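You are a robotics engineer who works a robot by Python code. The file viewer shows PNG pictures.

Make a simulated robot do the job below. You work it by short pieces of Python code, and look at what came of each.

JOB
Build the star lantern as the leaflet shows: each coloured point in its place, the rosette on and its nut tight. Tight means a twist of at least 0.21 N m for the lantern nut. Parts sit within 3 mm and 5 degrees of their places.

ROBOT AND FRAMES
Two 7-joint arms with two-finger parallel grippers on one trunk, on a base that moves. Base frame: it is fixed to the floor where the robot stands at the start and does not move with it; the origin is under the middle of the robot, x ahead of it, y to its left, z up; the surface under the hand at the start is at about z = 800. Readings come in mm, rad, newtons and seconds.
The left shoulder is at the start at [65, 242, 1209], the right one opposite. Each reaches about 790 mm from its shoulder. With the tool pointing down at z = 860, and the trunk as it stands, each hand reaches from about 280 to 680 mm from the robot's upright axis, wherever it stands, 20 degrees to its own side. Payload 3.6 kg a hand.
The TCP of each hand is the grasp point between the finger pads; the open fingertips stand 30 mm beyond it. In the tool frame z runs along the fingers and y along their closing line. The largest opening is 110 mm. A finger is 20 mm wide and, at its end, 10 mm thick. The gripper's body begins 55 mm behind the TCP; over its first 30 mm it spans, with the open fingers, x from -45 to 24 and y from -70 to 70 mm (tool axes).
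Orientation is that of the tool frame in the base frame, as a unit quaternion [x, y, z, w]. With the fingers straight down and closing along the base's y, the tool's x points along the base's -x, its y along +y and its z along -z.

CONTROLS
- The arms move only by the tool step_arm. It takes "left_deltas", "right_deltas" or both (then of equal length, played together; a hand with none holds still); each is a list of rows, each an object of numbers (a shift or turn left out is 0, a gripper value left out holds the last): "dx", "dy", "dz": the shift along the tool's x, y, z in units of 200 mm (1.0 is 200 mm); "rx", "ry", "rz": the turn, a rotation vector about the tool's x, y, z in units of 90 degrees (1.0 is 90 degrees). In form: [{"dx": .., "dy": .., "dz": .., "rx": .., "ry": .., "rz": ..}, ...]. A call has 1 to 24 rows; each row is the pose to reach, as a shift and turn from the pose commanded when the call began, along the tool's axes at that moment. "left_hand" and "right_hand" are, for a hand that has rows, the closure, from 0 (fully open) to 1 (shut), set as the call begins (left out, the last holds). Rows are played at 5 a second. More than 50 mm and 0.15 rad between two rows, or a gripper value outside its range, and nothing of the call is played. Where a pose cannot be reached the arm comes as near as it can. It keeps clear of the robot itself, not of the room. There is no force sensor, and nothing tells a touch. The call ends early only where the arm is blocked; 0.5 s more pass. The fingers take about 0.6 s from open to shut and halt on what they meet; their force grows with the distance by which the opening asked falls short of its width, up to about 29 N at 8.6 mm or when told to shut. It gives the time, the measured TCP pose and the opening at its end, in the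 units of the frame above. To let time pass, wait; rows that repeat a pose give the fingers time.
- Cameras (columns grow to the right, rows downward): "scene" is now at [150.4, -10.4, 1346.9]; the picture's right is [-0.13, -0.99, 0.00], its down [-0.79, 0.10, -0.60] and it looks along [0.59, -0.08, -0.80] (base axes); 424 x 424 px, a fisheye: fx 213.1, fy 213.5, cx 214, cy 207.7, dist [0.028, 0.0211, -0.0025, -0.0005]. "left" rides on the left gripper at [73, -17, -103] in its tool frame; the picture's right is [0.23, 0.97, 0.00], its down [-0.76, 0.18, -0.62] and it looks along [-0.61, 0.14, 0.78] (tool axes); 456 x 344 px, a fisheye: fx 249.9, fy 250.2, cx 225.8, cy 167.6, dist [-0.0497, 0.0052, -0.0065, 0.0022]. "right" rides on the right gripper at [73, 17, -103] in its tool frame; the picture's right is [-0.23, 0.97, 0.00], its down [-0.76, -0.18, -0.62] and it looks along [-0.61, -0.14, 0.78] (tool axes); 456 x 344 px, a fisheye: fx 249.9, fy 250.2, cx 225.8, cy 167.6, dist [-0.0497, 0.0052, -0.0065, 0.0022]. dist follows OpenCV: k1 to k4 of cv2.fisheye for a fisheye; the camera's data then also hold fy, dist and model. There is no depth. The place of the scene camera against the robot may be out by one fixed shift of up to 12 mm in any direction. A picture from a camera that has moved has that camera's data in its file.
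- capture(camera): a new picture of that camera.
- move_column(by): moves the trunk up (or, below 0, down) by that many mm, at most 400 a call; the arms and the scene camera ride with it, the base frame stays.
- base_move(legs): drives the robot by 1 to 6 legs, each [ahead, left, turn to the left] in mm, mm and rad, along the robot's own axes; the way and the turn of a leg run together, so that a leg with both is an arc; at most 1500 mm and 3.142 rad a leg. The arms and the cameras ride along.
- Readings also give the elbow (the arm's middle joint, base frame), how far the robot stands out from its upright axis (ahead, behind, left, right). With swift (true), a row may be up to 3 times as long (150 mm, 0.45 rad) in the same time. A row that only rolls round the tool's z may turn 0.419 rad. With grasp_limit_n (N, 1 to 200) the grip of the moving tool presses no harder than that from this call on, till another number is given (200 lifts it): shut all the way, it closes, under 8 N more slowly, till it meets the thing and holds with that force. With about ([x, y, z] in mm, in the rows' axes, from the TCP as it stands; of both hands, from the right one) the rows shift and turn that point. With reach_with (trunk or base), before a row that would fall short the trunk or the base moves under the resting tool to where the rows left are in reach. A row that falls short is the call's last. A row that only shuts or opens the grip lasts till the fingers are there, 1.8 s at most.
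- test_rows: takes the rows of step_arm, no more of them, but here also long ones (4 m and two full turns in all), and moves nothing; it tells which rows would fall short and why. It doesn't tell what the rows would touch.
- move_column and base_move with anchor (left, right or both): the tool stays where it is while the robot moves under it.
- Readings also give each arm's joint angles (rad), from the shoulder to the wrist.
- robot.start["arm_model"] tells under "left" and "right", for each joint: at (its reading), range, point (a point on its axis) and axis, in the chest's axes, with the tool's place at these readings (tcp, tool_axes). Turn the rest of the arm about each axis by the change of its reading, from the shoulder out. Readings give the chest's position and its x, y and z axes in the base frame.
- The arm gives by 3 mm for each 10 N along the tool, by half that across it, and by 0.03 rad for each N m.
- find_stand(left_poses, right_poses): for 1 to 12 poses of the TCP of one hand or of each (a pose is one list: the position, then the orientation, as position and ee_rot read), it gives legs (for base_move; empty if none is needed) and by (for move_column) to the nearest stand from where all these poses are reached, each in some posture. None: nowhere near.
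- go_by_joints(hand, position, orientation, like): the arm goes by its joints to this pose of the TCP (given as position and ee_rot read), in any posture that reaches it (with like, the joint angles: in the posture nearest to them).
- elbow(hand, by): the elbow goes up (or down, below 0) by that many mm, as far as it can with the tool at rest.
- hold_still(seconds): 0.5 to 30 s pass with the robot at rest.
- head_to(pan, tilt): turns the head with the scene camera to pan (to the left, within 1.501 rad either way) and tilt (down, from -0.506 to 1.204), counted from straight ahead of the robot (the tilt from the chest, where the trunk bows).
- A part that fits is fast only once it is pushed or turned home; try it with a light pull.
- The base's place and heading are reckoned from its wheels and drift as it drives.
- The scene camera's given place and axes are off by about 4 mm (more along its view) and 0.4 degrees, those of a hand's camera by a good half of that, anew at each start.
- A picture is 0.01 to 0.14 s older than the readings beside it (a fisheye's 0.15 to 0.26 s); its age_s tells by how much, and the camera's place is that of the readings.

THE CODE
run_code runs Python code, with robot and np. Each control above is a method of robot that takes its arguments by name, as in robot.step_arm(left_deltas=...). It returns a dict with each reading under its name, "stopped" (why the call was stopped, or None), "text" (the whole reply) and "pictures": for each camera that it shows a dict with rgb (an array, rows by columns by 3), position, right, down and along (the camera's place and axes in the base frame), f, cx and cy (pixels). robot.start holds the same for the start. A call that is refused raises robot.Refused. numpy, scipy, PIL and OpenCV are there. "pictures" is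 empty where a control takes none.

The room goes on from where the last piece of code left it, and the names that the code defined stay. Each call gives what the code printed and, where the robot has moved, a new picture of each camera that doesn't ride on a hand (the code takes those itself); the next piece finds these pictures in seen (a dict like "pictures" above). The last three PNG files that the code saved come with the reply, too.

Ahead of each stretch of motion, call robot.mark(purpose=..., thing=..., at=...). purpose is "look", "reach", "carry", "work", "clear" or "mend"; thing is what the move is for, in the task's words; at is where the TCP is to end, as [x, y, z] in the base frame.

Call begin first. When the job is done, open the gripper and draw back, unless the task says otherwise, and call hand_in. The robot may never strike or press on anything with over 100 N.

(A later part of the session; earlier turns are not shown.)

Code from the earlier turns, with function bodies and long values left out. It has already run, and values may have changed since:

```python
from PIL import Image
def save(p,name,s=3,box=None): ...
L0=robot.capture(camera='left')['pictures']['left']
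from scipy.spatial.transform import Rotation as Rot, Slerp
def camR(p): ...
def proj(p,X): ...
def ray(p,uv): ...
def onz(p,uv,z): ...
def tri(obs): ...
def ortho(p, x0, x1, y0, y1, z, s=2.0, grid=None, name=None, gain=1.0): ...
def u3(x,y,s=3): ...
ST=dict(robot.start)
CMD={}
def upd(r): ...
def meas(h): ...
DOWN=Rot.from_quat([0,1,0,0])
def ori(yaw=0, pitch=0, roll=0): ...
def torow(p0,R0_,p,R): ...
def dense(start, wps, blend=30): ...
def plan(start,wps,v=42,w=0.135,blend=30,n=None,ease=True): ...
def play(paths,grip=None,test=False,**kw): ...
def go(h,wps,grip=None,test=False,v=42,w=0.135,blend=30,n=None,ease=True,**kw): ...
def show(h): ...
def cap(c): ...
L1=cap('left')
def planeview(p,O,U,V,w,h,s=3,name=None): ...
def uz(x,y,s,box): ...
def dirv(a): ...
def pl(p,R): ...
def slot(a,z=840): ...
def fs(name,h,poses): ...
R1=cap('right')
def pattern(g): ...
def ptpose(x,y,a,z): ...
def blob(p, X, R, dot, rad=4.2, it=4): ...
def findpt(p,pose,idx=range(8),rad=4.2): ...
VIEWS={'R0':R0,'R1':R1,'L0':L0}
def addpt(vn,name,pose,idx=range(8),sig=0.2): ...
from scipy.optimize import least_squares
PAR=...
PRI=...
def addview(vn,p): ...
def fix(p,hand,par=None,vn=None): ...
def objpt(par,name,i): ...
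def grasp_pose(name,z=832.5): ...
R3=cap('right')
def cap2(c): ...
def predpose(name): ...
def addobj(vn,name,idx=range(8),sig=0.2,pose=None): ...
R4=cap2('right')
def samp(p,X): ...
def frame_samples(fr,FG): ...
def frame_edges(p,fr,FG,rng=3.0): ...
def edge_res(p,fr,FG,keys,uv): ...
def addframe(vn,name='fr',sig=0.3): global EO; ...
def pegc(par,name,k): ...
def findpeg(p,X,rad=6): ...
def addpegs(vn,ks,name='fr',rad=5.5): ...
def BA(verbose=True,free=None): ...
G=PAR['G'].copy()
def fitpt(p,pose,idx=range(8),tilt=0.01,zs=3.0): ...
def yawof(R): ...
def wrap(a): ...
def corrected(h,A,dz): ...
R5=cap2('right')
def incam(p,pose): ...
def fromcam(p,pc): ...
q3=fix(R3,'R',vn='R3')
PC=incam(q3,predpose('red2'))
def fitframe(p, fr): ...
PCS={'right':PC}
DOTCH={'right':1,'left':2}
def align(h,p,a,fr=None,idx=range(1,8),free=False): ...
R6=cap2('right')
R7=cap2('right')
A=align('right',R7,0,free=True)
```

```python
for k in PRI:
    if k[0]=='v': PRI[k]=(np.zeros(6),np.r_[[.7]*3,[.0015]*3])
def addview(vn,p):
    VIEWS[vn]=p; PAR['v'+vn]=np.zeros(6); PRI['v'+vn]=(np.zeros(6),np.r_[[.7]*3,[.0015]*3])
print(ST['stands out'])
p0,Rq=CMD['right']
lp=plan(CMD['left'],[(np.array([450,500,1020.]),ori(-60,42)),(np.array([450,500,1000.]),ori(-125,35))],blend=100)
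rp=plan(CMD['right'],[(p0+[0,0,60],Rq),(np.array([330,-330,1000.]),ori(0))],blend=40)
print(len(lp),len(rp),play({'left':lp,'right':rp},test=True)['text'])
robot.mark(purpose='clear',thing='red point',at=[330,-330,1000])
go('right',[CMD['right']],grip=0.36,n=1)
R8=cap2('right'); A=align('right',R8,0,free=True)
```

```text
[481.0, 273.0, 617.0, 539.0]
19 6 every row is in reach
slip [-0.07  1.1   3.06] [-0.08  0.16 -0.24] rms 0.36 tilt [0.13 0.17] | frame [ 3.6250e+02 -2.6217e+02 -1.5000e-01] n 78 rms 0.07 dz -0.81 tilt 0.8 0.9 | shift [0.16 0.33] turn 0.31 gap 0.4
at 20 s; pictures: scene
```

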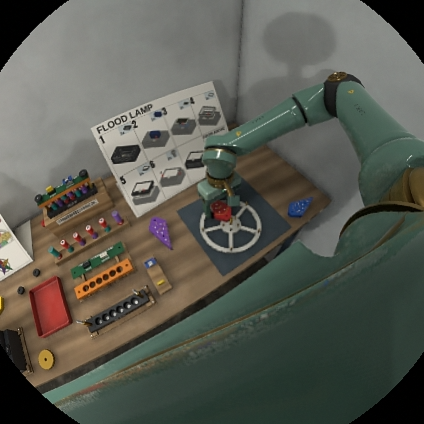

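```python
show('right')
rp=plan(CMD['right'],[(p0+[0,0,70],Rq),(np.array([350,-300,1000.]),ori(0))],blend=40,v=25)
r=play({'left':lp,'right':rp},grip={'left':0.3}); show('left'); show('right'); print(ST['stands out'])
L2=cap2('left'); R9=cap2('right')
Image.fromarray(L2['rgb'][::-1,::-1]).resize((1368,1032),Image.LANCZOS).save('l.png'); save(R9,'r.png',3)
```

```text
right pos [ 422.1 -263.2  840.5] err [-0.7  0.2  0.3] rot err deg [-0.11 -0.   -0.  ] w 70.7 q [1.721, 0.857, -2.199, 1.901, -2.098, 1.164, -2.356] elb [288.7, -460.9, 1194.6] chest [46.4, 0.2, 1207.9] t 20.1
left pos [ 449.5  498.7 1000.6] err [-0.5 -1.3  0.6] rot err deg [ 0.11 -0.04 -0.05] w 76.9 q [1.424, 1.068, -1.26, 0.883, -2.339, 2.601, -0.225] elb [236.9, 501.8, 1167.6] chest [45.5, 0.2, 1210.3] t 26.6
right pos [ 347.  -298.9 1000. ] err [-3.   1.1  0. ] rot err deg [-0.11  0.    0.  ] w 70.7 q [2.173, 1.243, -2.171, 2.342, -2.056, 1.628, -2.573] elb [180.4, -527.3, 1250.8] chest [45.5, 0.2, 1210.3] t 26.6
[570.0, 273.0, 644.0, 600.0]
at 27 s; pictures: scene, l.png, r.png
```

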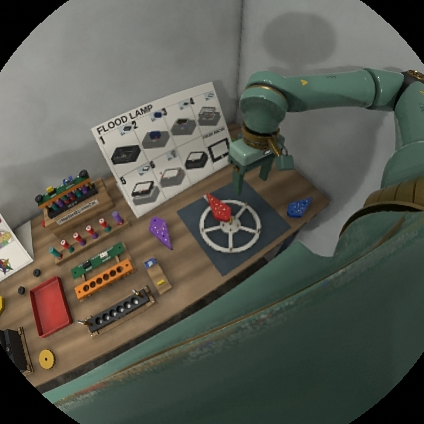

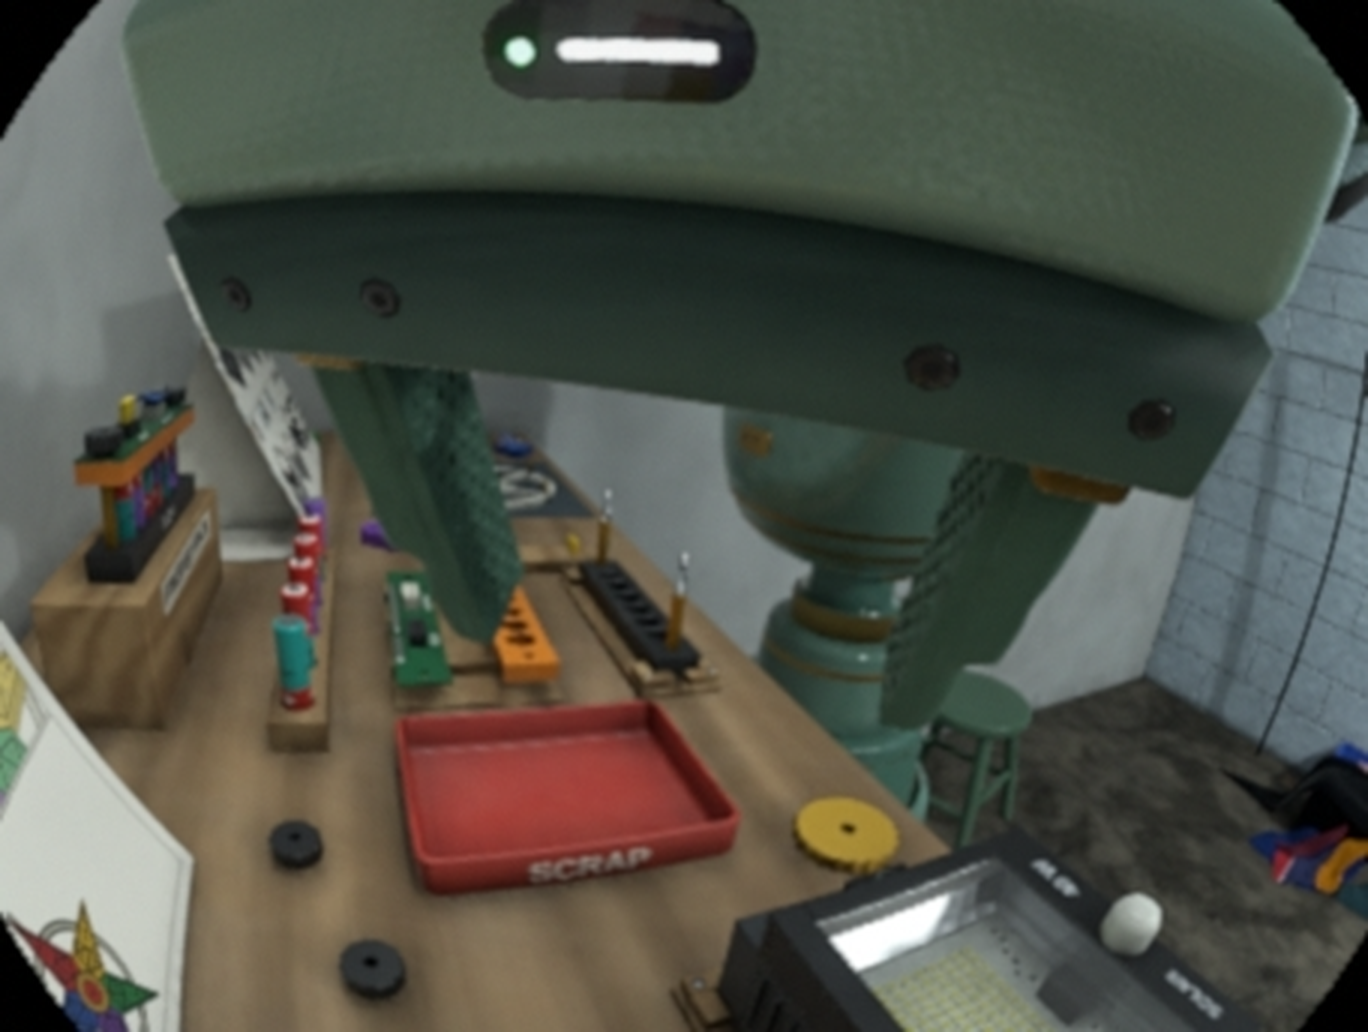

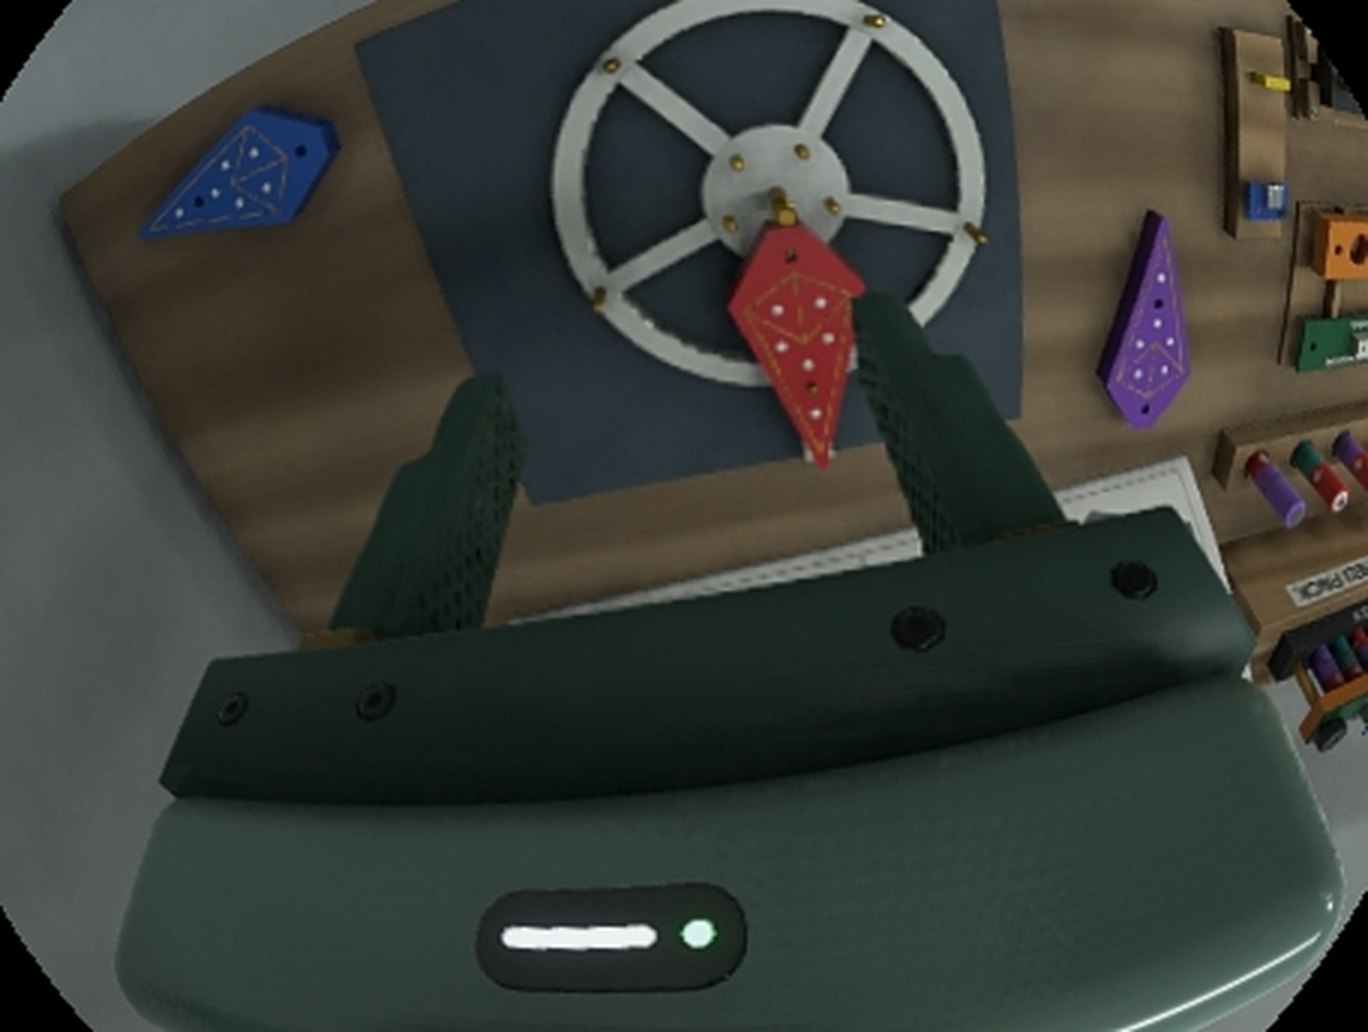

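```python
def fl(x,y): return u3(1367-x,1031-y)
# silhouette of the trunk: tangent rays' distance from the robot axis
for x,y in[(725,430),(735,490),(770,535),(810,570),(795,600),(770,615),(760,660),(900,600),(920,760),(928,800)]:
    d=ray(L2,fl(x,y)); o=L2['position']; t=-(o[:2]@d[:2])/(d[:2]@d[:2]); X=o+t*d; t0=-o[1]/d[1]
    print((x,y),'closest',X.round(0),'on y=0',(o+t0*d).round(0))
for n,a,b in[('stand top front-left',fl(143,608),uz(402,345,10,(0,0))),('stand top back-left',fl(38,600),uz(515,565,10,(0,0))),('orange front-left top',fl(120,462),uz(200,858,10,(0,0))),('knob',fl(105,435),uz(95,893,10,(0,0)))]:
    print(n,tri([(L2,a),(L1,b)]))
print('stand foot',onz(L2,fl(160,725),800),onz(L2,fl(75,720),800),'leaflet foot',onz(L2,fl(193,860),800))
print('nut',onz(L1,uz(845,316,10,(0,0)),812))
print('flood top corner',tri([(L2,fl(1018,828)),(L0,u3(1280,275))]))
print('bench front',onz(fix(R9,'R'),u3(62,200),800),onz(fix(R9,'R'),u3(200,95),800),onz(fix(R9,'R'),u3(290,625),800))
AM=robot.start['arm_model']
def chestR(): return np.array(ST['chest axes']).T
def fk(h,q):
    m=AM[h]; T=np.eye(4); pts=[]
    for i in range(7):
        a=np.array(m['axis'][i]);a=a/np.linalg.norm(a);p=np.array(m['point'][i]); pts.append(T[:3,:3]@p+T[:3,3])
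        R=Rot.from_rotvec(a*(q[i]-m['at'][i])).as_matrix(); M=np.eye(4);M[:3,:3]=R;M[:3,3]=p-R@p; T=T@M
    return T[:3,:3]@m['tcp']+T[:3,3],T[:3,:3]@np.array(m['tool_axes']).T,np.array(pts)
def ik(h,pose,q0,stand=(0,0,0,0),wq=3.):
    H=Rot.from_euler('z',stand[2],degrees=True).as_matrix(); Rc=H@np.array(robot.start['chest axes']).T; pc=H@np.array(robot.start['chest position'])+[stand[0],stand[1],stand[3]]
    tp=Rc.T@(pose[0]-pc); tR=Rc.T@pose[1].as_matrix(); rg=np.array(AM[h]['range']); q0=np.clip(q0,rg[:,0]+.06,rg[:,1]-.06)
    def f(q):
        p,R,_=fk(h,q); return np.r_[p-tp,300*Rot.from_matrix(R@tR.T).as_rotvec(),wq*(q-q0)]
    r=least_squares(f,q0,bounds=(rg[:,0]+.05,rg[:,1]-.05)); pts=fk(h,r.x)[2]@Rc.T+pc
    return r.x,np.linalg.norm(r.fun[:6]),pts
def ikpath(h,path,q0,stand=(0,0,0,0),every=3):
    q=np.array(q0)
    for i,ps in enumerate(path):
        q,e,pts=ik(h,ps,q,stand)
        if i%every==0 or i==len(path)-1 or e>2: print(i,ps[0].round(0),q.round(2),'err %.1f'%e,'elbow',pts[3].round(0))
    return q
C=np.array([361.5,-262.8,0]); RG=22+39.5
yp=(np.array([500,555,895.]),ori(135))
lp=plan(CMD['left'],[(np.array([480,530,950.]),ori(-180,10)),yp,(yp[0]-[0,0,63],yp[1])],blend=50)
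print(play({'left':lp},test=True)['text'])
q=ikpath('left',lp,ST['left_joint angles'])
```

```text
(725, 430) closest [137. -74. 917.] on y=0 [177.   0. 931.]
(735, 490) closest [118. -68. 854.] on y=0 [157.   0. 873.]
(770, 535) closest [ 76. -50. 808.] on y=0 [109.   0. 826.]
(810, 570) closest [ 33. -24. 776.] on y=0 [ 51.   0. 786.]
(795, 600) closest [ 41. -30. 738.] on y=0 [ 63.   0. 752.]
(770, 615) closest [ 62. -43. 715.] on y=0 [ 91.   0. 736.]
(760, 660) closest [ 64. -43. 657.] on y=0 [ 93.   0. 683.]
(900, 600) closest [-46.  46. 764.] on y=0 [-91.   0. 741.]
(920, 760) closest [-90. 107. 580.] on y=0 [-217.    0.  480.]
(928, 800) closest [-102.  130.  532.] on y=0 [-269.    0.  391.]
stand top front-left (array([632.32600891, 242.87802519, 878.98963925]), [array([0.23, 0.91]), array([ 0.61, -0.87])])
stand top back-left (array([701.9526084 , 246.31389738, 884.13480449]), [array([0.14, 0.72]), array([ 0.41, -0.61])])
orange front-left top (array([636.91219403, 243.47503374, 959.29757243]), [array([0.2 , 2.25]), array([ 1.01, -2.22])])
knob (array([658.63105502, 208.66733993, 963.41955247]), [array([-0.01,  0.56]), array([ 0.3 , -0.56])])
stand foot [638.56976937 236.50747605 800.        ] [701.61139824 234.66159647 800.        ] leaflet foot [601.20650222 350.31038331 800.        ]
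nut [730.63693946 278.25142911 812.        ]
flood top corner (array([279.15158058, 479.33186865, 873.16665407]), [array([ 0.56, -0.22]), array([ 0.46, -0.08])])
bench front [ 235.37179639 -614.14403901  800.        ] [ 233.1883368  -496.75309196  800.        ] [ 556.61221423 -623.51248601  800.        ]
every row is in reach
0 [452. 502. 997.] [ 1.44  1.05 -1.29  0.86 -2.36  2.58 -0.29] err 0.0 elbow [ 240.  498. 1171.]
3 [463. 513. 978.] [ 1.44  1.03 -1.31  0.92 -2.4   2.41 -0.49] err 0.0 elbow [ 244.  495. 1169.]
6 [475. 525. 959.] [ 1.39  1.07 -1.28  1.06 -2.41  2.19 -0.63] err 0.0 elbow [ 233.  501. 1163.]
9 [485. 537. 935.] [ 1.32  1.09 -1.25  1.12 -2.37  1.96 -0.85] err 0.0 elbow [ 223.  506. 1155.]
12 [495. 549. 908.] [ 1.25  1.09 -1.23  1.07 -2.28  1.76 -1.18] err 0.0 elbow [ 220.  505. 1145.]
15 [500. 555. 832.] [ 1.11  0.98 -1.19  0.87 -2.18  1.52 -1.38] err 0.0 elbow [ 233.  486. 1110.]
at 27 s; pictures: scene
```

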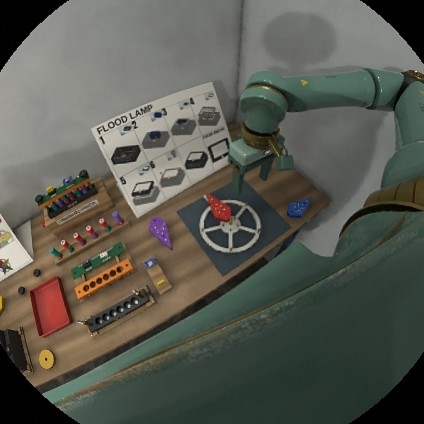

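```python
def basepose(pose,st):
    H=Rot.from_euler('z',st[2],degrees=True); return H.apply(pose[0])+[st[0],st[1],st[3]],H*pose[1]
def tobody(pose,st):
    H=Rot.from_euler('z',st[2],degrees=True); return H.inv().apply(pose[0]-np.array([st[0],st[1],st[3]])),H.inv()*pose[1]
qy=q.copy()
for st in[(60,0,-30,0),(90,0,-30,0),(90,20,-35,0),(80,-40,-25,0),(100,0,-22,0)]:
    print('stand',st)
    body=plan((yp[0]-[0,0,63],yp[1]),[(yp[0]+[0,0,80],yp[1]),(np.array([440,300,1010.]),ori(-135)),tobody((slot(-72,950),ori(-72)),st),tobody((slot(-72,841),ori(-72)),st)],blend=60)
    ikpath('left',[basepose(b,st) for b in body],qy,st,every=100)
    print(' ',robot.find_stand(left_poses=[pl(*body[-1])])['text'].replace('\n',' '), 'right elbow',basepose((np.array(ST['right_elbow']),DOWN),st)[0].round(0),'right hand',basepose(CMD['right'],st)[0].round(0))
    print(' nut',ik('left',(np.array([730,282,833.]),ori(0)),ST['left_joint angles'],st,wq=.3)[:2])
```

```text
stand (60, 0, -30, 0)
0 [771. 231. 855.] [ 1.14  1.02 -1.2   0.94 -2.2   1.57 -1.37] err 0.0 elbow [ 504.  314. 1121.]
27 [ 381. -321.  901.] [ 1.23 -0.22 -1.32  1.12 -2.81  2.06  2.95] err 9.2 elbow [ 423.  -39. 1081.]
28 [ 381. -321.  860.] [ 1.16 -0.24 -1.34  1.02 -2.81  1.95  2.95] err 11.5 elbow [ 409.  -40. 1063.]
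29 [ 381. -321.  841.] [ 1.13 -0.25 -1.34  0.97 -2.81  1.89  2.95] err 11.7 elbow [ 402.  -41. 1056.]
  legs: [] by: -200.0 right elbow [ -47. -547. 1251.] right hand [ 213. -435. 1000.]
 nut (array([ 0.53227591,  0.9337688 , -0.2031773 ,  1.12969301, -2.81234   ,
        1.88555401,  2.82511572]), np.float64(0.002548927312287561))
stand (90, 0, -30, 0)
0 [801. 231. 855.] [ 1.14  1.02 -1.2   0.94 -2.2   1.57 -1.37] err 0.0 elbow [ 534.  314. 1121.]
26 [ 389. -309.  938.] [ 1.28 -0.18 -1.33  1.29 -2.81  2.19  2.95] err 9.1 elbow [ 465.  -36. 1093.]
27 [ 381. -321.  901.] [ 1.22 -0.26 -1.33  1.11 -2.81  2.08  2.95] err 21.6 elbow [ 441.  -49. 1081.]
28 [ 381. -321.  860.] [ 1.15 -0.29 -1.35  1.01 -2.81  1.97  2.95] err 23.8 elbow [ 427.  -49. 1064.]
29 [ 381. -321.  841.] [ 1.12 -0.3  -1.36  0.95 -2.81  1.91  2.95] err 23.9 elbow [ 419.  -50. 1056.]
  legs: [] by: -200.0 right elbow [ -17. -547. 1251.] right hand [ 243. -435. 1000.]
 nut (array([ 0.35088475,  0.95656207, -0.08683214,  1.31493337, -2.81234   ,
        1.91927101,  2.8861067 ]), np.float64(0.0026792757266025785))
stand (90, 20, -35, 0)
0 [818. 188. 854.] [ 1.14  1.02 -1.2   0.94 -2.2   1.57 -1.37] err 0.0 elbow [ 560.  294. 1120.]
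27 [ 388. -311.  938.] [ 1.29 -0.15 -1.29  1.25 -2.81  2.19  2.95] err 14.2 elbow [ 470.  -41. 1095.]
28 [ 381. -321.  900.] [ 1.23 -0.23 -1.3   1.07 -2.81  2.09  2.95] err 26.3 elbow [ 446.  -53. 1082.]
29 [ 381. -321.  859.] [ 1.16 -0.25 -1.31  0.97 -2.81  1.97  2.95] err 28.2 elbow [ 431.  -53. 1065.]
30 [ 381. -321.  841.] [ 1.13 -0.27 -1.31  0.91 -2.81  1.91  2.95] err 28.2 elbow [ 423.  -54. 1059.]
  legs: [] by: -200.0 right elbow [ -65. -515. 1251.] right hand [ 205. -426. 1000.]
 nut (array([ 0.14747496,  0.96845193,  0.11007611,  1.40099001, -2.81234   ,
        1.93151124,  2.9243172 ]), np.float64(0.0028570855720177727))
stand (80, -40, -25, 0)
0 [768. 252. 855.] [ 1.15  1.02 -1.2   0.94 -2.2   1.57 -1.37] err 0.0 elbow [ 495.  312. 1121.]
25 [ 389. -307.  939.] [ 1.27 -0.14 -1.35  1.42 -2.81  2.2   2.95] err 4.1 elbow [ 463.  -32. 1088.]
26 [ 381. -321.  901.] [ 1.21 -0.21 -1.37  1.26 -2.81  2.11  2.95] err 18.1 elbow [ 442.  -46. 1074.]
27 [ 381. -321.  860.] [ 1.14 -0.23 -1.39  1.16 -2.81  2.    2.95] err 21.1 elbow [ 429.  -45. 1056.]
28 [ 381. -321.  841.] [ 1.11 -0.24 -1.4   1.11 -2.81  1.95  2.95] err 21.6 elbow [ 422.  -45. 1048.]
  legs: [] by: -100.0 right elbow [  21. -594. 1251.] right hand [ 270. -460. 1000.]
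 nut (array([ 0.58883795,  0.91610236, -0.26548154,  1.11498792, -2.81234   ,
        1.8824877 ,  2.76903575]), np.float64(0.0024336090738535008))
stand (100, 0, -22, 0)
0 [771. 327. 855.] [ 1.14  1.02 -1.2   0.94 -2.2   1.57 -1.37] err 0.0 elbow [ 496.  373. 1121.]
27 [ 381. -321.  900.] [ 1.2  -0.35 -1.38  1.12 -2.81  2.04  2.95] err 21.4 elbow [ 432.  -18. 1078.]
28 [ 381. -321.  859.] [ 1.12 -0.35 -1.4   1.06 -2.81  1.93  2.95] err 25.8 elbow [ 422.  -15. 1060.]
29 [ 381. -321.  841.] [ 1.09 -0.35 -1.41  1.02 -2.81  1.88  2.95] err 27.7 elbow [ 418.  -13. 1052.]
  legs: [[0.0, -75.0, 0.0]] by: -100.0 right elbow [  70. -556. 1251.] right hand [ 312. -409. 1000.]
 nut (array([ 0.64500677,  0.87470964, -0.41434862,  1.24480513, -2.81234   ,
        1.90768386,  2.91027634]), np.float64(0.0023053818838205606))
at 27 s; pictures: scene
```

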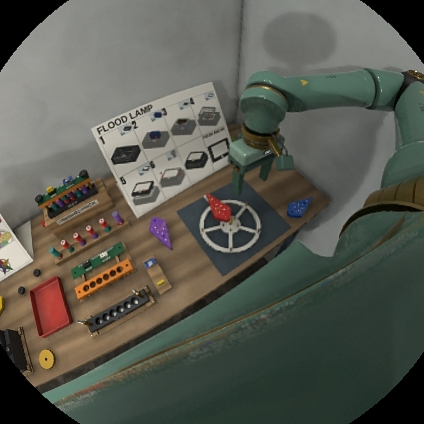

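```python
def frames(h,pose,stand):
    H=Rot.from_euler('z',stand[2],degrees=True).as_matrix(); Rc=H@np.array(robot.start['chest axes']).T; pc=H@np.array(robot.start['chest position'])+[stand[0],stand[1],stand[3]]
    return Rc.T@(pose[0]-pc),Rc.T@pose[1].as_matrix(),Rc,pc
def ik3(h,pose,q0,q3,stand=(0,0,0,0)):
    tp,tR,Rc,pc=frames(h,pose,stand)
    def f(q):
        p,R,_=fk(h,q); return np.r_[p-tp,300*Rot.from_matrix(R@tR.T).as_rotvec(),100*(q[2]-q3)]
    r=least_squares(f,q0); q=r.x.copy(); q[4:]=(q[4:]+np.pi)%(2*np.pi)-np.pi
    return q.round(2),round(np.linalg.norm(r.fun[:6]),1),(fk(h,r.x)[2]@Rc.T+pc)[3].round(0)
seeds={'flip':[1.2,.5,-1.3,1,-2.3,1.8,0],'norm':[1.2,.5,-1.3,1,1.5,-1.8,0]}
for nm,s in seeds.items():
    for q3 in(-1.0,-1.4,-1.8):
        print(nm,q3,'pick',*ik3('left',(np.array([500,555,833.]),ori(135)),s,q3))
    for st in[(60,0,-30,0),(50,-20,-35,0)]:
        for q3 in(-1.0,-1.4,-1.8):
            print(nm,q3,st,'place',*ik3('left',(slot(-72,860),ori(-72)),s,q3,st))
```

```text
flip -1.0 pick [ 1.03  0.96 -1.    0.87 -2.33  1.6  -1.42] 0.0 [ 230.  483. 1098.]
flip -1.4 pick [ 1.21  1.   -1.4   0.87 -2.03  1.45 -1.34] 0.0 [ 237.  488. 1123.]
flip -1.8 pick [ 1.4   1.   -1.8   0.87 -1.74  1.3  -1.3 ] 0.0 [ 247.  488. 1147.]
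flip -1.0 (60, 0, -30, 0) place [ 0.93 -0.31 -1.    1.09  2.88  2.21  2.68] 0.0 [ 367.  -34. 1018.]
flip -1.4 (60, 0, -30, 0) place [ 1.18 -0.21 -1.4   1.09 -2.76  1.91  3.05] 0.0 [ 417.  -35. 1066.]
flip -1.8 (60, 0, -30, 0) place [ 1.45 -0.22 -1.8   1.09 -2.17  1.56 -2.98] 0.0 [ 438.  -49. 1129.]
flip -1.0 (50, -20, -35, 0) place [ 0.89 -0.11 -1.    1.33  2.88  2.32  2.7 ] 0.0 [390. -37. 999.]
flip -1.4 (50, -20, -35, 0) place [ 1.18 -0.   -1.4   1.33 -2.75  1.95  3.14] 0.0 [ 447.  -40. 1058.]
flip -1.8 (50, -20, -35, 0) place [ 1.47 -0.01 -1.8   1.33 -2.2   1.55 -2.85] 0.0 [ 470.  -58. 1132.]
norm -1.0 pick [ 1.03  0.96 -1.    0.87  1.76 -1.6   2.67] 0.0 [ 230.  483. 1098.]
norm -1.4 pick [ 1.21  1.   -1.4   0.87  1.94 -1.45  2.63] 0.0 [ 237.  489. 1123.]
norm -1.8 pick [ 1.4   1.   -1.8   0.87  2.13 -1.3   2.57] 0.0 [ 247.  488. 1147.]
norm -1.0 (60, 0, -30, 0) place [ 0.93 -0.31 -1.    1.09  1.31 -2.21  1.1 ] 0.0 [ 367.  -34. 1018.]
norm -1.4 (60, 0, -30, 0) place [ 1.18 -0.21 -1.4   1.09  1.61 -1.91  1.14] 0.0 [ 417.  -35. 1066.]
norm -1.8 (60, 0, -30, 0) place [ 1.45 -0.22 -1.8   1.09  1.89 -1.56  1.08] 0.0 [ 438.  -49. 1129.]
norm -1.0 (50, -20, -35, 0) place [ 0.89 -0.11 -1.    1.33  1.45 -2.32  1.26] 0.0 [390. -37. 999.]
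norm -1.4 (50, -20, -35, 0) place [ 1.18 -0.   -1.4   1.33  1.66 -1.95  1.27] 0.0 [ 447.  -40. 1058.]
norm -1.8 (50, -20, -35, 0) place [ 1.47 -0.01 -1.8   1.33  1.85 -1.55  1.2 ] 0.0 [ 470.  -58. 1132.]
at 27 s; pictures: none, as the robot has not moved
```

```python
yp=(np.array([503,556,895.]),ori(-43))
lp=plan(CMD['left'],[(np.array([488,540,945.]),ori(-65,6)),yp],blend=40)
print(len(lp),play({'left':lp},test=True)['text'])
q=ikpath('left',lp,ST['left_joint angles'],every=4)
robot.mark(purpose='reach',thing='yellow point',at=[503,556,833])
play({'left':lp}); show('left')
L3=cap2('left'); save(L3,'l.png',3)
ortho(fix(L3,'L'),430,570,490,640,814,7,10,'o.png',1.0)
```

```text
13 every row is in reach
0 [452. 502. 997.] [ 1.39  1.07 -1.2   0.88 -2.33  2.55 -0.13] err 0.0 elbow [ 234.  502. 1166.]
4 [469. 520. 972.] [ 1.14  1.12 -0.87  1.06 -2.31  2.2   0.62] err 0.0 elbow [ 206.  513. 1143.]
8 [486. 538. 946.] [ 0.99  1.12 -0.72  1.19 -2.43  1.97  1.26] err 0.0 elbow [ 194.  514. 1126.]
12 [503. 556. 895.] [ 0.99  0.98 -0.72  1.   -2.61  1.89  1.65] err 0.0 elbow [ 222.  490. 1102.]
left pos [502.9 553.8 894.8] err [-0.1 -2.2 -0.2] rot err deg [ 0.11 -0.04  0.08] w 76.9 q [1.002, 1.005, -0.784, 1.025, -2.548, 1.855, 1.688] elb [220.0, 492.4, 1107.3] chest [45.6, -0.0, 1211.8] t 29.8
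at 30 s; pictures: scene, l.png, o.png
```

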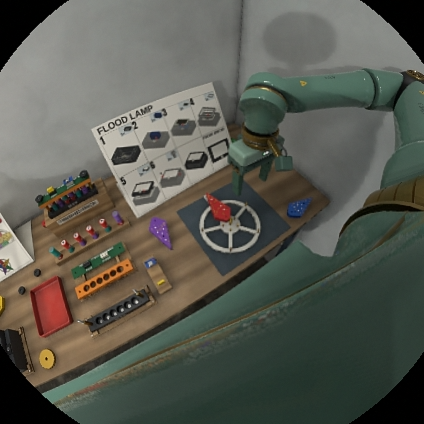

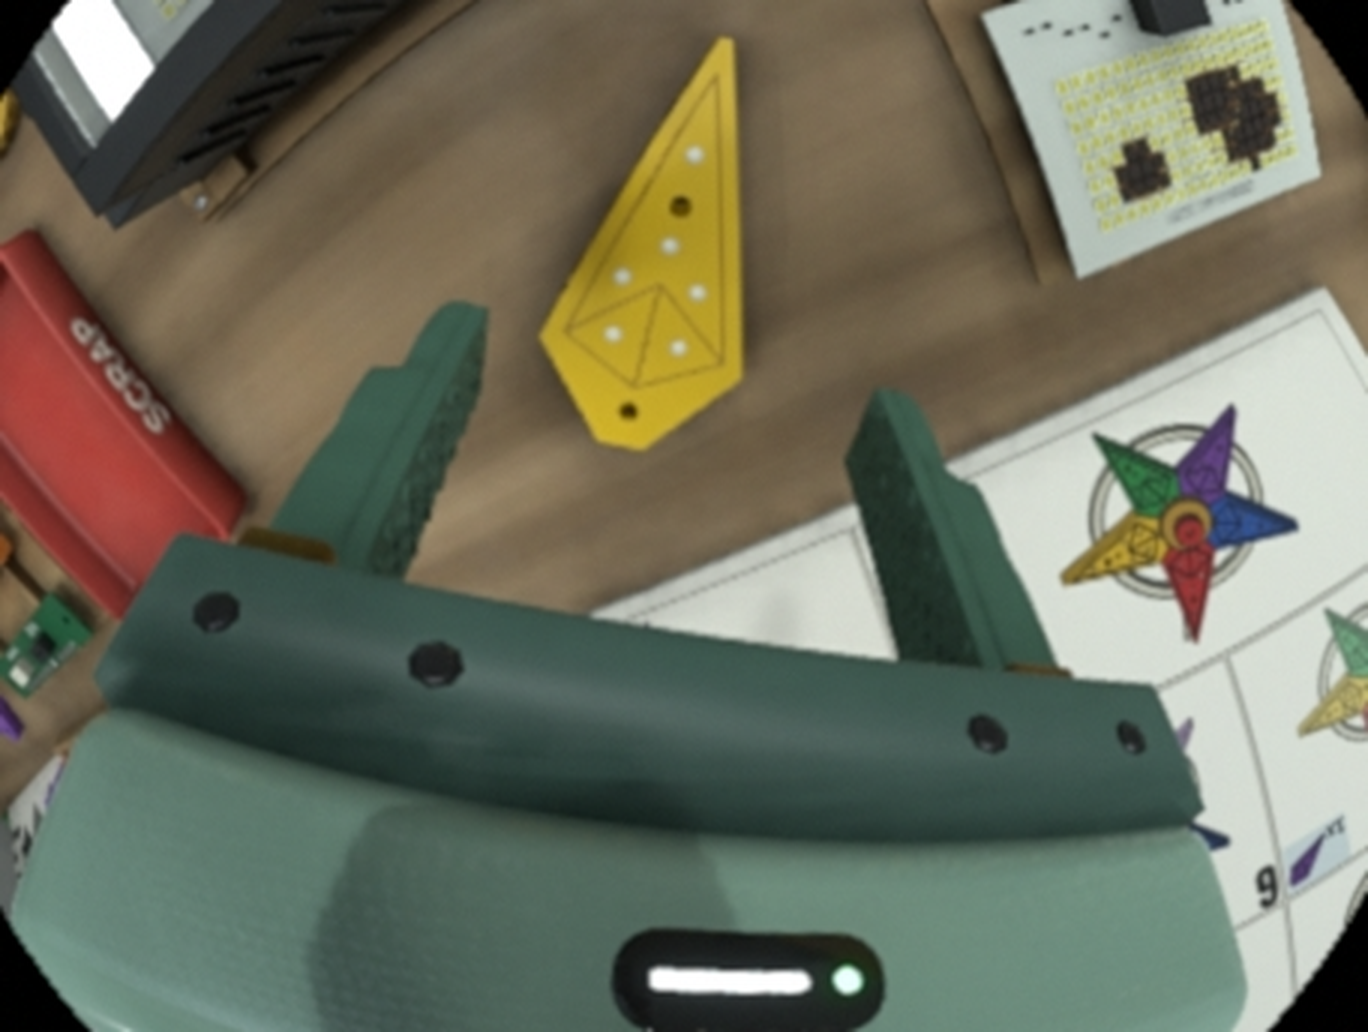

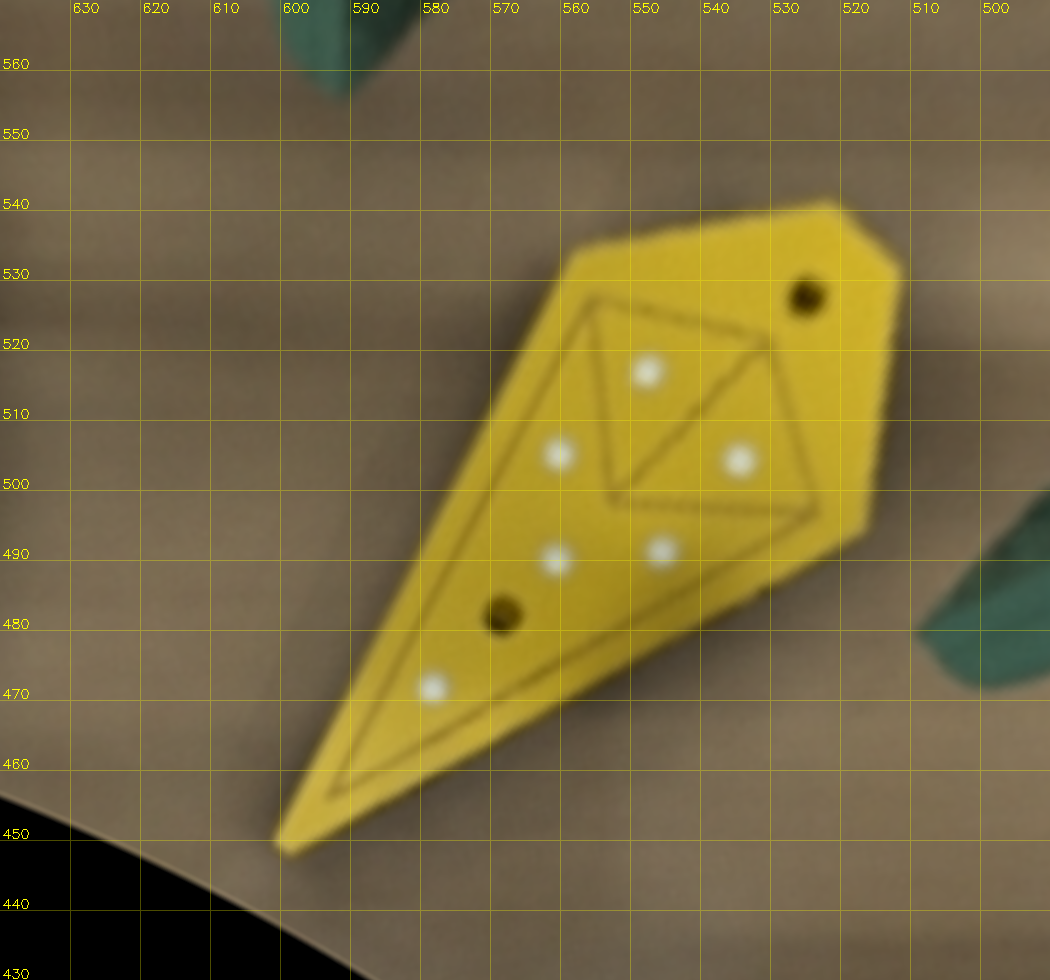

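```python
L3['dotch']=2; addview('L3',L3); PAR['yellow']=np.array([527.5,524.8,136.3]); addobj('L3','yellow')
addview('R9',R9); addobj('R9','purple'); addobj('R9','blue'); addframe('R9')
addview('R5',R5); addobj('R5','purple'); addframe('R5')
BA(); G=PAR['G'].copy()
```

```text
L3 yellow [(0, [0.1, -0.2], 112, 5.3), (1, [-0.8, 0.7], 81, 5.6), (2, [-0.4, 0.1], 120, 4.900000095367432), (3, [-0.2, 0.3], 119, 4.800000190734863), (4, [-0.6, 0.2], 111, 4.800000190734863), (5, [-0.4, 0.5], 118, 4.800000190734863), (6, [-0.7, 0.6], 115, 4.699999809265137), (7, [-1.1, 1.0], 113, 4.5)]
R9 purple [(0, [0.5, -1.6], 64, 5.3), (1, [0.5, -1.6], 67, 5.2), (2, [0.5, -1.0], 93, 4.9), (3, [0.1, -1.3], 99, 4.6), (4, [0.1, -1.2], 97, 4.7), (5, [0.6, -1.0], 106, 4.5), (6, [0.3, -1.0], 108, 4.6), (7, [0.5, -1.2], 107, 4.6)]
R9 blue [(0, [-0.0, -1.3], 39, 5.3), (1, [0.0, -1.4], 36, 5.4), (2, [-0.1, -1.4], 81, 4.4), (3, [0.0, -1.3], 83, 4.5), (4, [-0.1, -1.2], 82, 4.5), (5, [-0.1, -1.3], 84, 4.4), (6, [-0.1, -1.4], 81, 4.3), (7, [0.0, -1.2], 79, 4.6)]
R9 124 edges rms 0.83
R5 purple [(0, [0.3, -1.9], 69, 5.3), (1, [0.8, -1.7], 75, 5.4), (2, [0.4, -1.4], 107, 4.2), (3, [0.4, -1.5], 121, 4.2), (4, [0.5, -1.4], 111, 4.1), (5, [0.6, -1.3], 115, 4.1), (6, [0.6, -1.3], 107, 4.2), (7, [0.7, -1.3], 107, 4.0)]
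R5 82 edges rms 0.34
{'R1red': 0.13, 'R0red': 0.08, 'R0purple': 0.11, 'L0purple': 0.07, 'R1blue': 0.11, 'R0blue': 0.12, 'R3red2': 0.15, 'R3blue': 0.09, 'R4purple': 0.07, 'L3yellow': 0.06, 'R9purple': 0.11, 'R9blue': 0.06, 'R5purple': 0.09, 'R0fr': 0.12, 'R1fr': 0.13, 'R4fr': 0.08, 'R9fr': 0.14, 'R5fr': 0.09, 'R4peg4': 0.13, 'R0peg0': 0.04, 'R0peg1': 0.04, 'R0peg2': 0.04, 'R0peg3': 0.09, 'R0peg4': 0.05}
heR [ 0.21  3.19 -0.4   0.31  0.24 -0.94] +- [0.56 0.98 1.08 1.15 1.67 1.99]
heL [-0.52 -1.87  1.41  0.87 -1.58  0.02] +- [1.39 1.4  1.31 2.73 2.56 2.6 ]
G [61.8  22.84  9.01 39.81  9.96 50.82 75.84  0.14] +- [0.22 0.12 0.05 0.15 0.06 0.18 0.24 0.12]
zt [814.61] +- [1.43]
red [ 433.88 -489.03 -130.92] +- [0.55 0.57 0.22]
purple [495.93 -81.35 178.87] +- [0.9  0.86 0.2 ]
blue [ 283.49 -446.81  -91.06] +- [0.5  0.48 0.24]
vR0 [ 0.13 -0.07 -0.18 -0.71  0.33  0.05] +- 
vR1 [-0.13  0.24 -0.   -0.05  0.23 -0.65] +- 
vL0 [-0.1   0.03 -0.19 -0.11 -0.43 -0.03] +- 
vR3 [ 0.03 -0.4   0.38  0.49 -0.16 -0.18] +- 
red2 [ 433.24 -489.65 -131.09] +- [0.61 0.58 0.21]
vR4 [-0.27  0.35  0.4   0.09 -2.05  3.43] +- 
fr [ 3.6141e+02 -2.6249e+02 -3.0000e-02] +- [0.46 0.45 0.14]
FG [809.87  89.67  78.16  29.87   4.94  22.03   5.27] +- [1.43 0.23 0.2  0.09 0.04 0.15 0.39]
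vL3 [ 0.   -0.35  0.45  0.33  0.04  0.03] +- 
yellow [526.01 525.22 136.33] +- [1.53 1.52 0.24]
vR9 [ 0.29 -0.13  0.04 -0.36  0.81  0.07] +- 
vR5 [-0.    0.47 -0.79  0.61  0.59 -2.24] +-
at 30 s; pictures: none, as the robot has not moved
```

```python
SG=39.5
x,y,a=PAR['yellow']; gp=(np.array([x,y,833.2])+SG*dirv(a),ori(a-180)); print(gp[0])
robot.mark(purpose='reach',thing='yellow point',at=gp[0].tolist())
go('left',[(gp[0]+[0,0,25],gp[1]),gp],v=25); show('left')
L4=cap2('left')
go('left',[gp],grip=1,n=1,grasp_limit_n=20); show('left')
L5=cap2('left'); save(L5,'l.png',3)
for n,p in(('L4',L4),('L5',L5)):
    q=fix(p,'L'); q['dotch']=2; pose,rms=fitpt(q,predpose('yellow'),tilt=.003); tp,tR=CMD['left']
    print(n,pose[0].round(2),round(yawof(pose[1]),2),round(rms,2),'in tool',tR.inv().apply(pose[0]-tp).round(2))
```

```text
[497.438594   552.49386005 833.2       ]
left pos [498.1 552.  834.2] err [ 0.7 -0.5  1. ] rot err deg [ 0.11 -0.04  0.23] w 76.9 q [0.908, 0.93, -0.754, 0.923, -2.52, 1.695, 1.709] elb [222.7, 481.1, 1080.1] chest [45.6, 0.1, 1211.9] t 31.4
left pos [497.7 551.4 833.9] err [ 0.3 -1.1  0.7] rot err deg [ 0.09  0.21 -0.13] w 47.7 q [0.911, 0.93, -0.757, 0.92, -2.52, 1.698, 1.698] elb [220.3, 481.9, 1083.6] chest [45.6, -0.0, 1211.8] t 33.3
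L4 [525.68 524.63 814.75] 136.44 0.05 in tool [-39.67  -0.66  18.45]
L5 [525.13 524.67 815.31] 136.12 0.05 in tool [-39.24  -1.01  17.89]
at 33 s; pictures: scene, l.png
```

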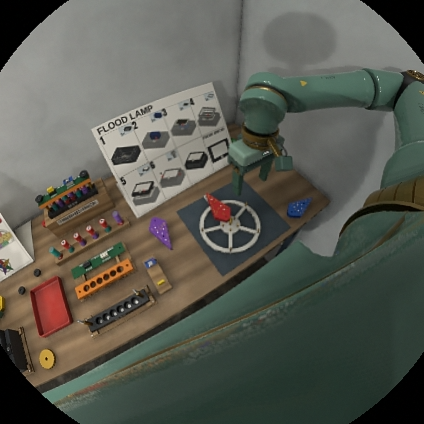

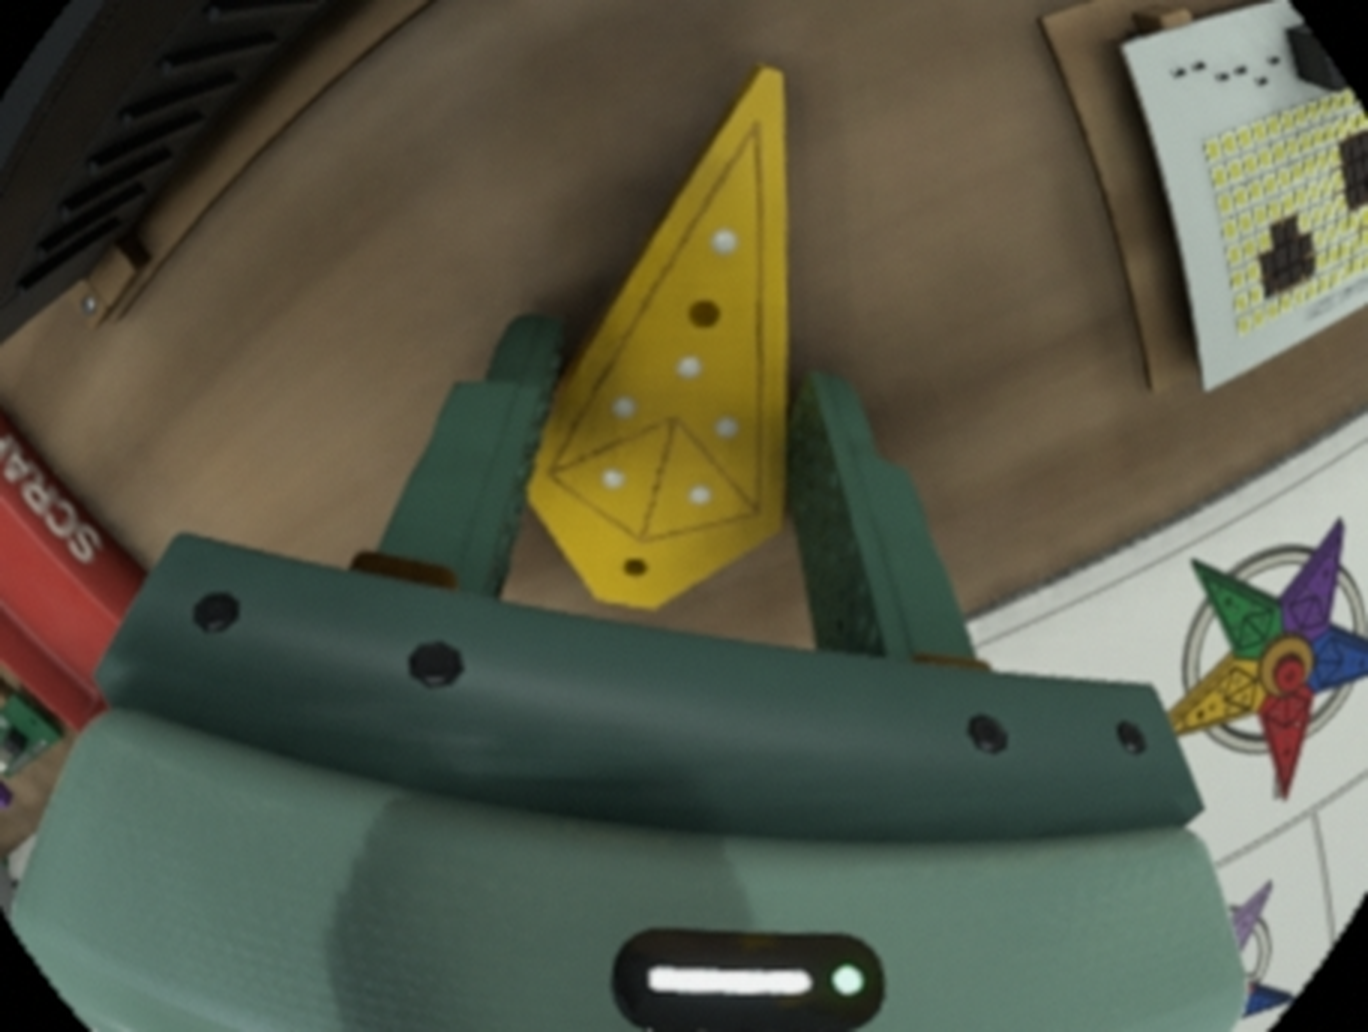

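```python
q=fix(L5,'L'); q['dotch']=2; pose,rms=fitpt(q,predpose('yellow'),tilt=.003); PCS['left']=incam(q,pose)
for hp in[(350,-300,1000),(300,-330,1050)]:
  for q3 in(-2.17,-2.35,-2.5,-1.6,-1.2):
    qq,e,el=ik3('right',(np.array(hp,float),ori(0)),ST['right_joint angles'],q3); print(hp,q3,qq,e,el,np.hypot(*el[:2]).round(0))
qy=np.array(ST['left_joint angles'])
for st in[(60,20,-35,0),(70,45,-40,0),(80,40,-35,0),(70,30,-35,0)]:
    for q3 in(-1.6,-1.9):
        print(st,*ik3('left',(slot(-72,841),ori(108)),seeds['flip'],q3,st))
    b=tobody((slot(-72,841),ori(108)),st)
    print(' ',robot.find_stand(left_poses=[pl(*b)])['text'].replace('\n',' '),b[0].round(0), 'right elbow',basepose((np.array(ST['right_elbow']),DOWN),st)[0].round(0),'right hand',basepose(CMD['right'],st)[0].round(0))
    body=plan(CMD['left'],[(CMD['left'][0]+[0,0,80],CMD['left'][1]),(np.array([440,250,1000.]),ori(-130)),tobody((slot(-72,950),ori(108)),st),b],blend=60)
    print(' ',play({'left':body},test=True)['text'])
```

```text
(350, -300, 1000) -2.17 [ 2.17  1.24 -2.17  2.32 -2.05  1.62 -2.58] 0.0 [ 183. -528. 1251.] 559.0
(350, -300, 1000) -2.35 [ 2.32  1.19 -2.35  2.32 -1.99  1.53 -2.55] 0.0 [ 185. -524. 1271.] 556.0
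(350, -300, 1000) -2.5 [ 2.44  1.14 -2.5   2.32 -1.92  1.43 -2.51] 0.0 [ 188. -517. 1291.] 550.0
(350, -300, 1000) -1.6 [ 1.66  1.29 -1.6   2.32 -2.21  1.85 -2.69] 0.0 [ 179. -533. 1204.] 562.0
(350, -300, 1000) -1.2 [ 1.3   1.27 -1.2   2.32 -2.33  2.01 -2.78] 0.0 [ 177. -532. 1173.] 561.0
(300, -330, 1050) -2.17 [ 2.41  1.49 -2.17  2.47 -2.08  1.95 -2.81] 0.0 [ 113. -551. 1230.] 562.0
(300, -330, 1050) -2.35 [ 2.58  1.47 -2.35  2.47 -2.06  1.91 -2.79] 0.0 [ 112. -550. 1236.] 561.0
(300, -330, 1050) -2.5 [ 2.72  1.46 -2.5   2.47 -2.04  1.88 -2.78] 0.0 [ 111. -550. 1242.] 561.0
(300, -330, 1050) -1.6 [ 1.86  1.5  -1.6   2.47 -2.13  2.01 -2.84] 0.0 [ 114. -551. 1216.] 563.0
(300, -330, 1050) -1.2 [ 1.47  1.49 -1.2   2.47 -2.16  2.06 -2.86] 0.0 [ 116. -551. 1208.] 563.0
(60, 20, -35, 0) [ 1.29 -0.16 -1.6   1.05 -2.45  1.69  0.09] 0.0 [ 434.  -43. 1088.]
(60, 20, -35, 0) [ 1.47 -0.19 -1.9   1.05 -2.04  1.44  0.23] 0.0 [ 440.  -57. 1133.]
  legs: [] by: -200.0 [458. -96. 841.] right elbow [ -94. -519. 1251.] right hand [ 175. -426. 1000.]
  every row is in reach
(70, 45, -40, 0) [ 1.3  -0.13 -1.6   1.03 -2.43  1.67  0.14] 0.0 [ 445.  -46. 1091.]
(70, 45, -40, 0) [ 1.48 -0.16 -1.9   1.03 -2.02  1.43  0.27] 0.0 [ 449.  -60. 1134.]
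  legs: [] by: -200.0 [473. -81. 841.] right elbow [-130. -478. 1251.] right hand [ 145. -410. 1000.]
  every row is in reach
(80, 40, -35, 0) [ 1.28 -0.26 -1.6   0.93 -2.45  1.68  0.07] 0.0 [ 429.  -42. 1090.]
(80, 40, -35, 0) [ 1.45 -0.29 -1.9   0.93 -2.03  1.45  0.2 ] 0.0 [ 434.  -54. 1129.]
  legs: [] by: -200.0 [ 453. -124.  841.] right elbow [ -74. -499. 1251.] right hand [ 195. -406. 1000.]
  every row is in reach
(70, 30, -35, 0) [ 1.29 -0.21 -1.6   0.99 -2.45  1.68  0.08] 0.0 [ 432.  -42. 1089.]
(70, 30, -35, 0) [ 1.46 -0.24 -1.9   0.99 -2.03  1.45  0.22] 0.0 [ 437.  -56. 1131.]
  legs: [] by: -200.0 [ 456. -110.  841.] right elbow [ -84. -509. 1251.] right hand [ 185. -416. 1000.]
  every row is in reach
at 33 s; pictures: scene
```

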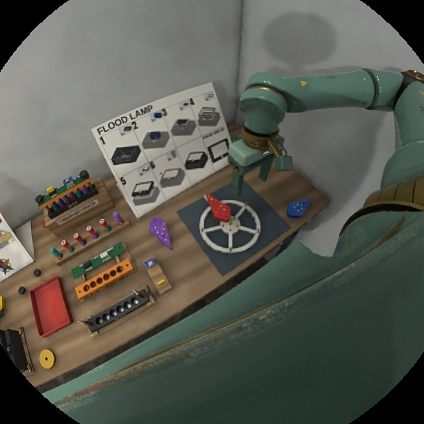

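```python
print('stool',onz(L2,fl(965,840),0).round(0),onz(L2,fl(1010,815),0).round(0))
stA=(70,42,-40,0)
def basenow(): b=ST['robot x, y, heading']; return np.array([b[0],b[1],np.degrees(b[2])])
def legs_to(pts,cur=None):
    cur=basenow() if cur is None else np.array(cur,float); L=[]
    for t in pts:
        th=np.radians(t[2]-cur[2]); d=Rot.from_euler('z',-(np.radians(cur[2])+th/2)).apply([t[0]-cur[0],t[1]-cur[1],0])/np.sinc(th/2/np.pi)
        L.append([float(d[0]),float(d[1]),float(th)]); cur=np.array(t[:3],float)
    return L
print(ST['robot x, y, heading'])
b=tobody((slot(-72,940),ori(108)),stA)
p0,Rq=CMD['left']
body=plan(CMD['left'],[(p0+[0,0,70],Rq),(np.array([470,440,980.]),ori(-75)),(np.array([450,200,985.]),ori(-140)),b],blend=50,v=40)
print(len(body),play({'left':body},test=True)['text'])
robot.mark(purpose='carry',thing='yellow point',at=slot(-72,841).tolist())
play({'left':body}); show('left'); show('right'); print(ST['stands out'],ST['robot x, y, heading'])
L6=cap2('left'); save(L6,'l.png',3)
```

```text
stool [-714. -197.    0.] [-899. -217.    0.]
[-0.6, 3.5, 0.0]
25 every row is in reach
left pos [470.1 -79.2 941.8] err [-1.3 -0.5  1.8] rot err deg [ 0.05 -0.25 -0.3 ] w 47.7 q [1.491, -0.066, -1.548, 1.244, -2.372, 1.864, 0.155] elb [368.3, 189.9, 1146.8] chest [45.8, -0.3, 1211.4] t 39.2
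right pos [ 347.  -299.2 1000.2] err [-3.   0.8  0.2] rot err deg [-0.11  0.    0.  ] w 70.7 q [2.168, 1.241, -2.173, 2.34, -2.058, 1.625, -2.571] elb [183.1, -529.4, 1250.7] chest [45.8, -0.3, 1211.4] t 39.2
[566.0, 273.0, 298.0, 600.0] [-0.6, 3.5, 0.0]
at 39 s; pictures: scene, l.png
```

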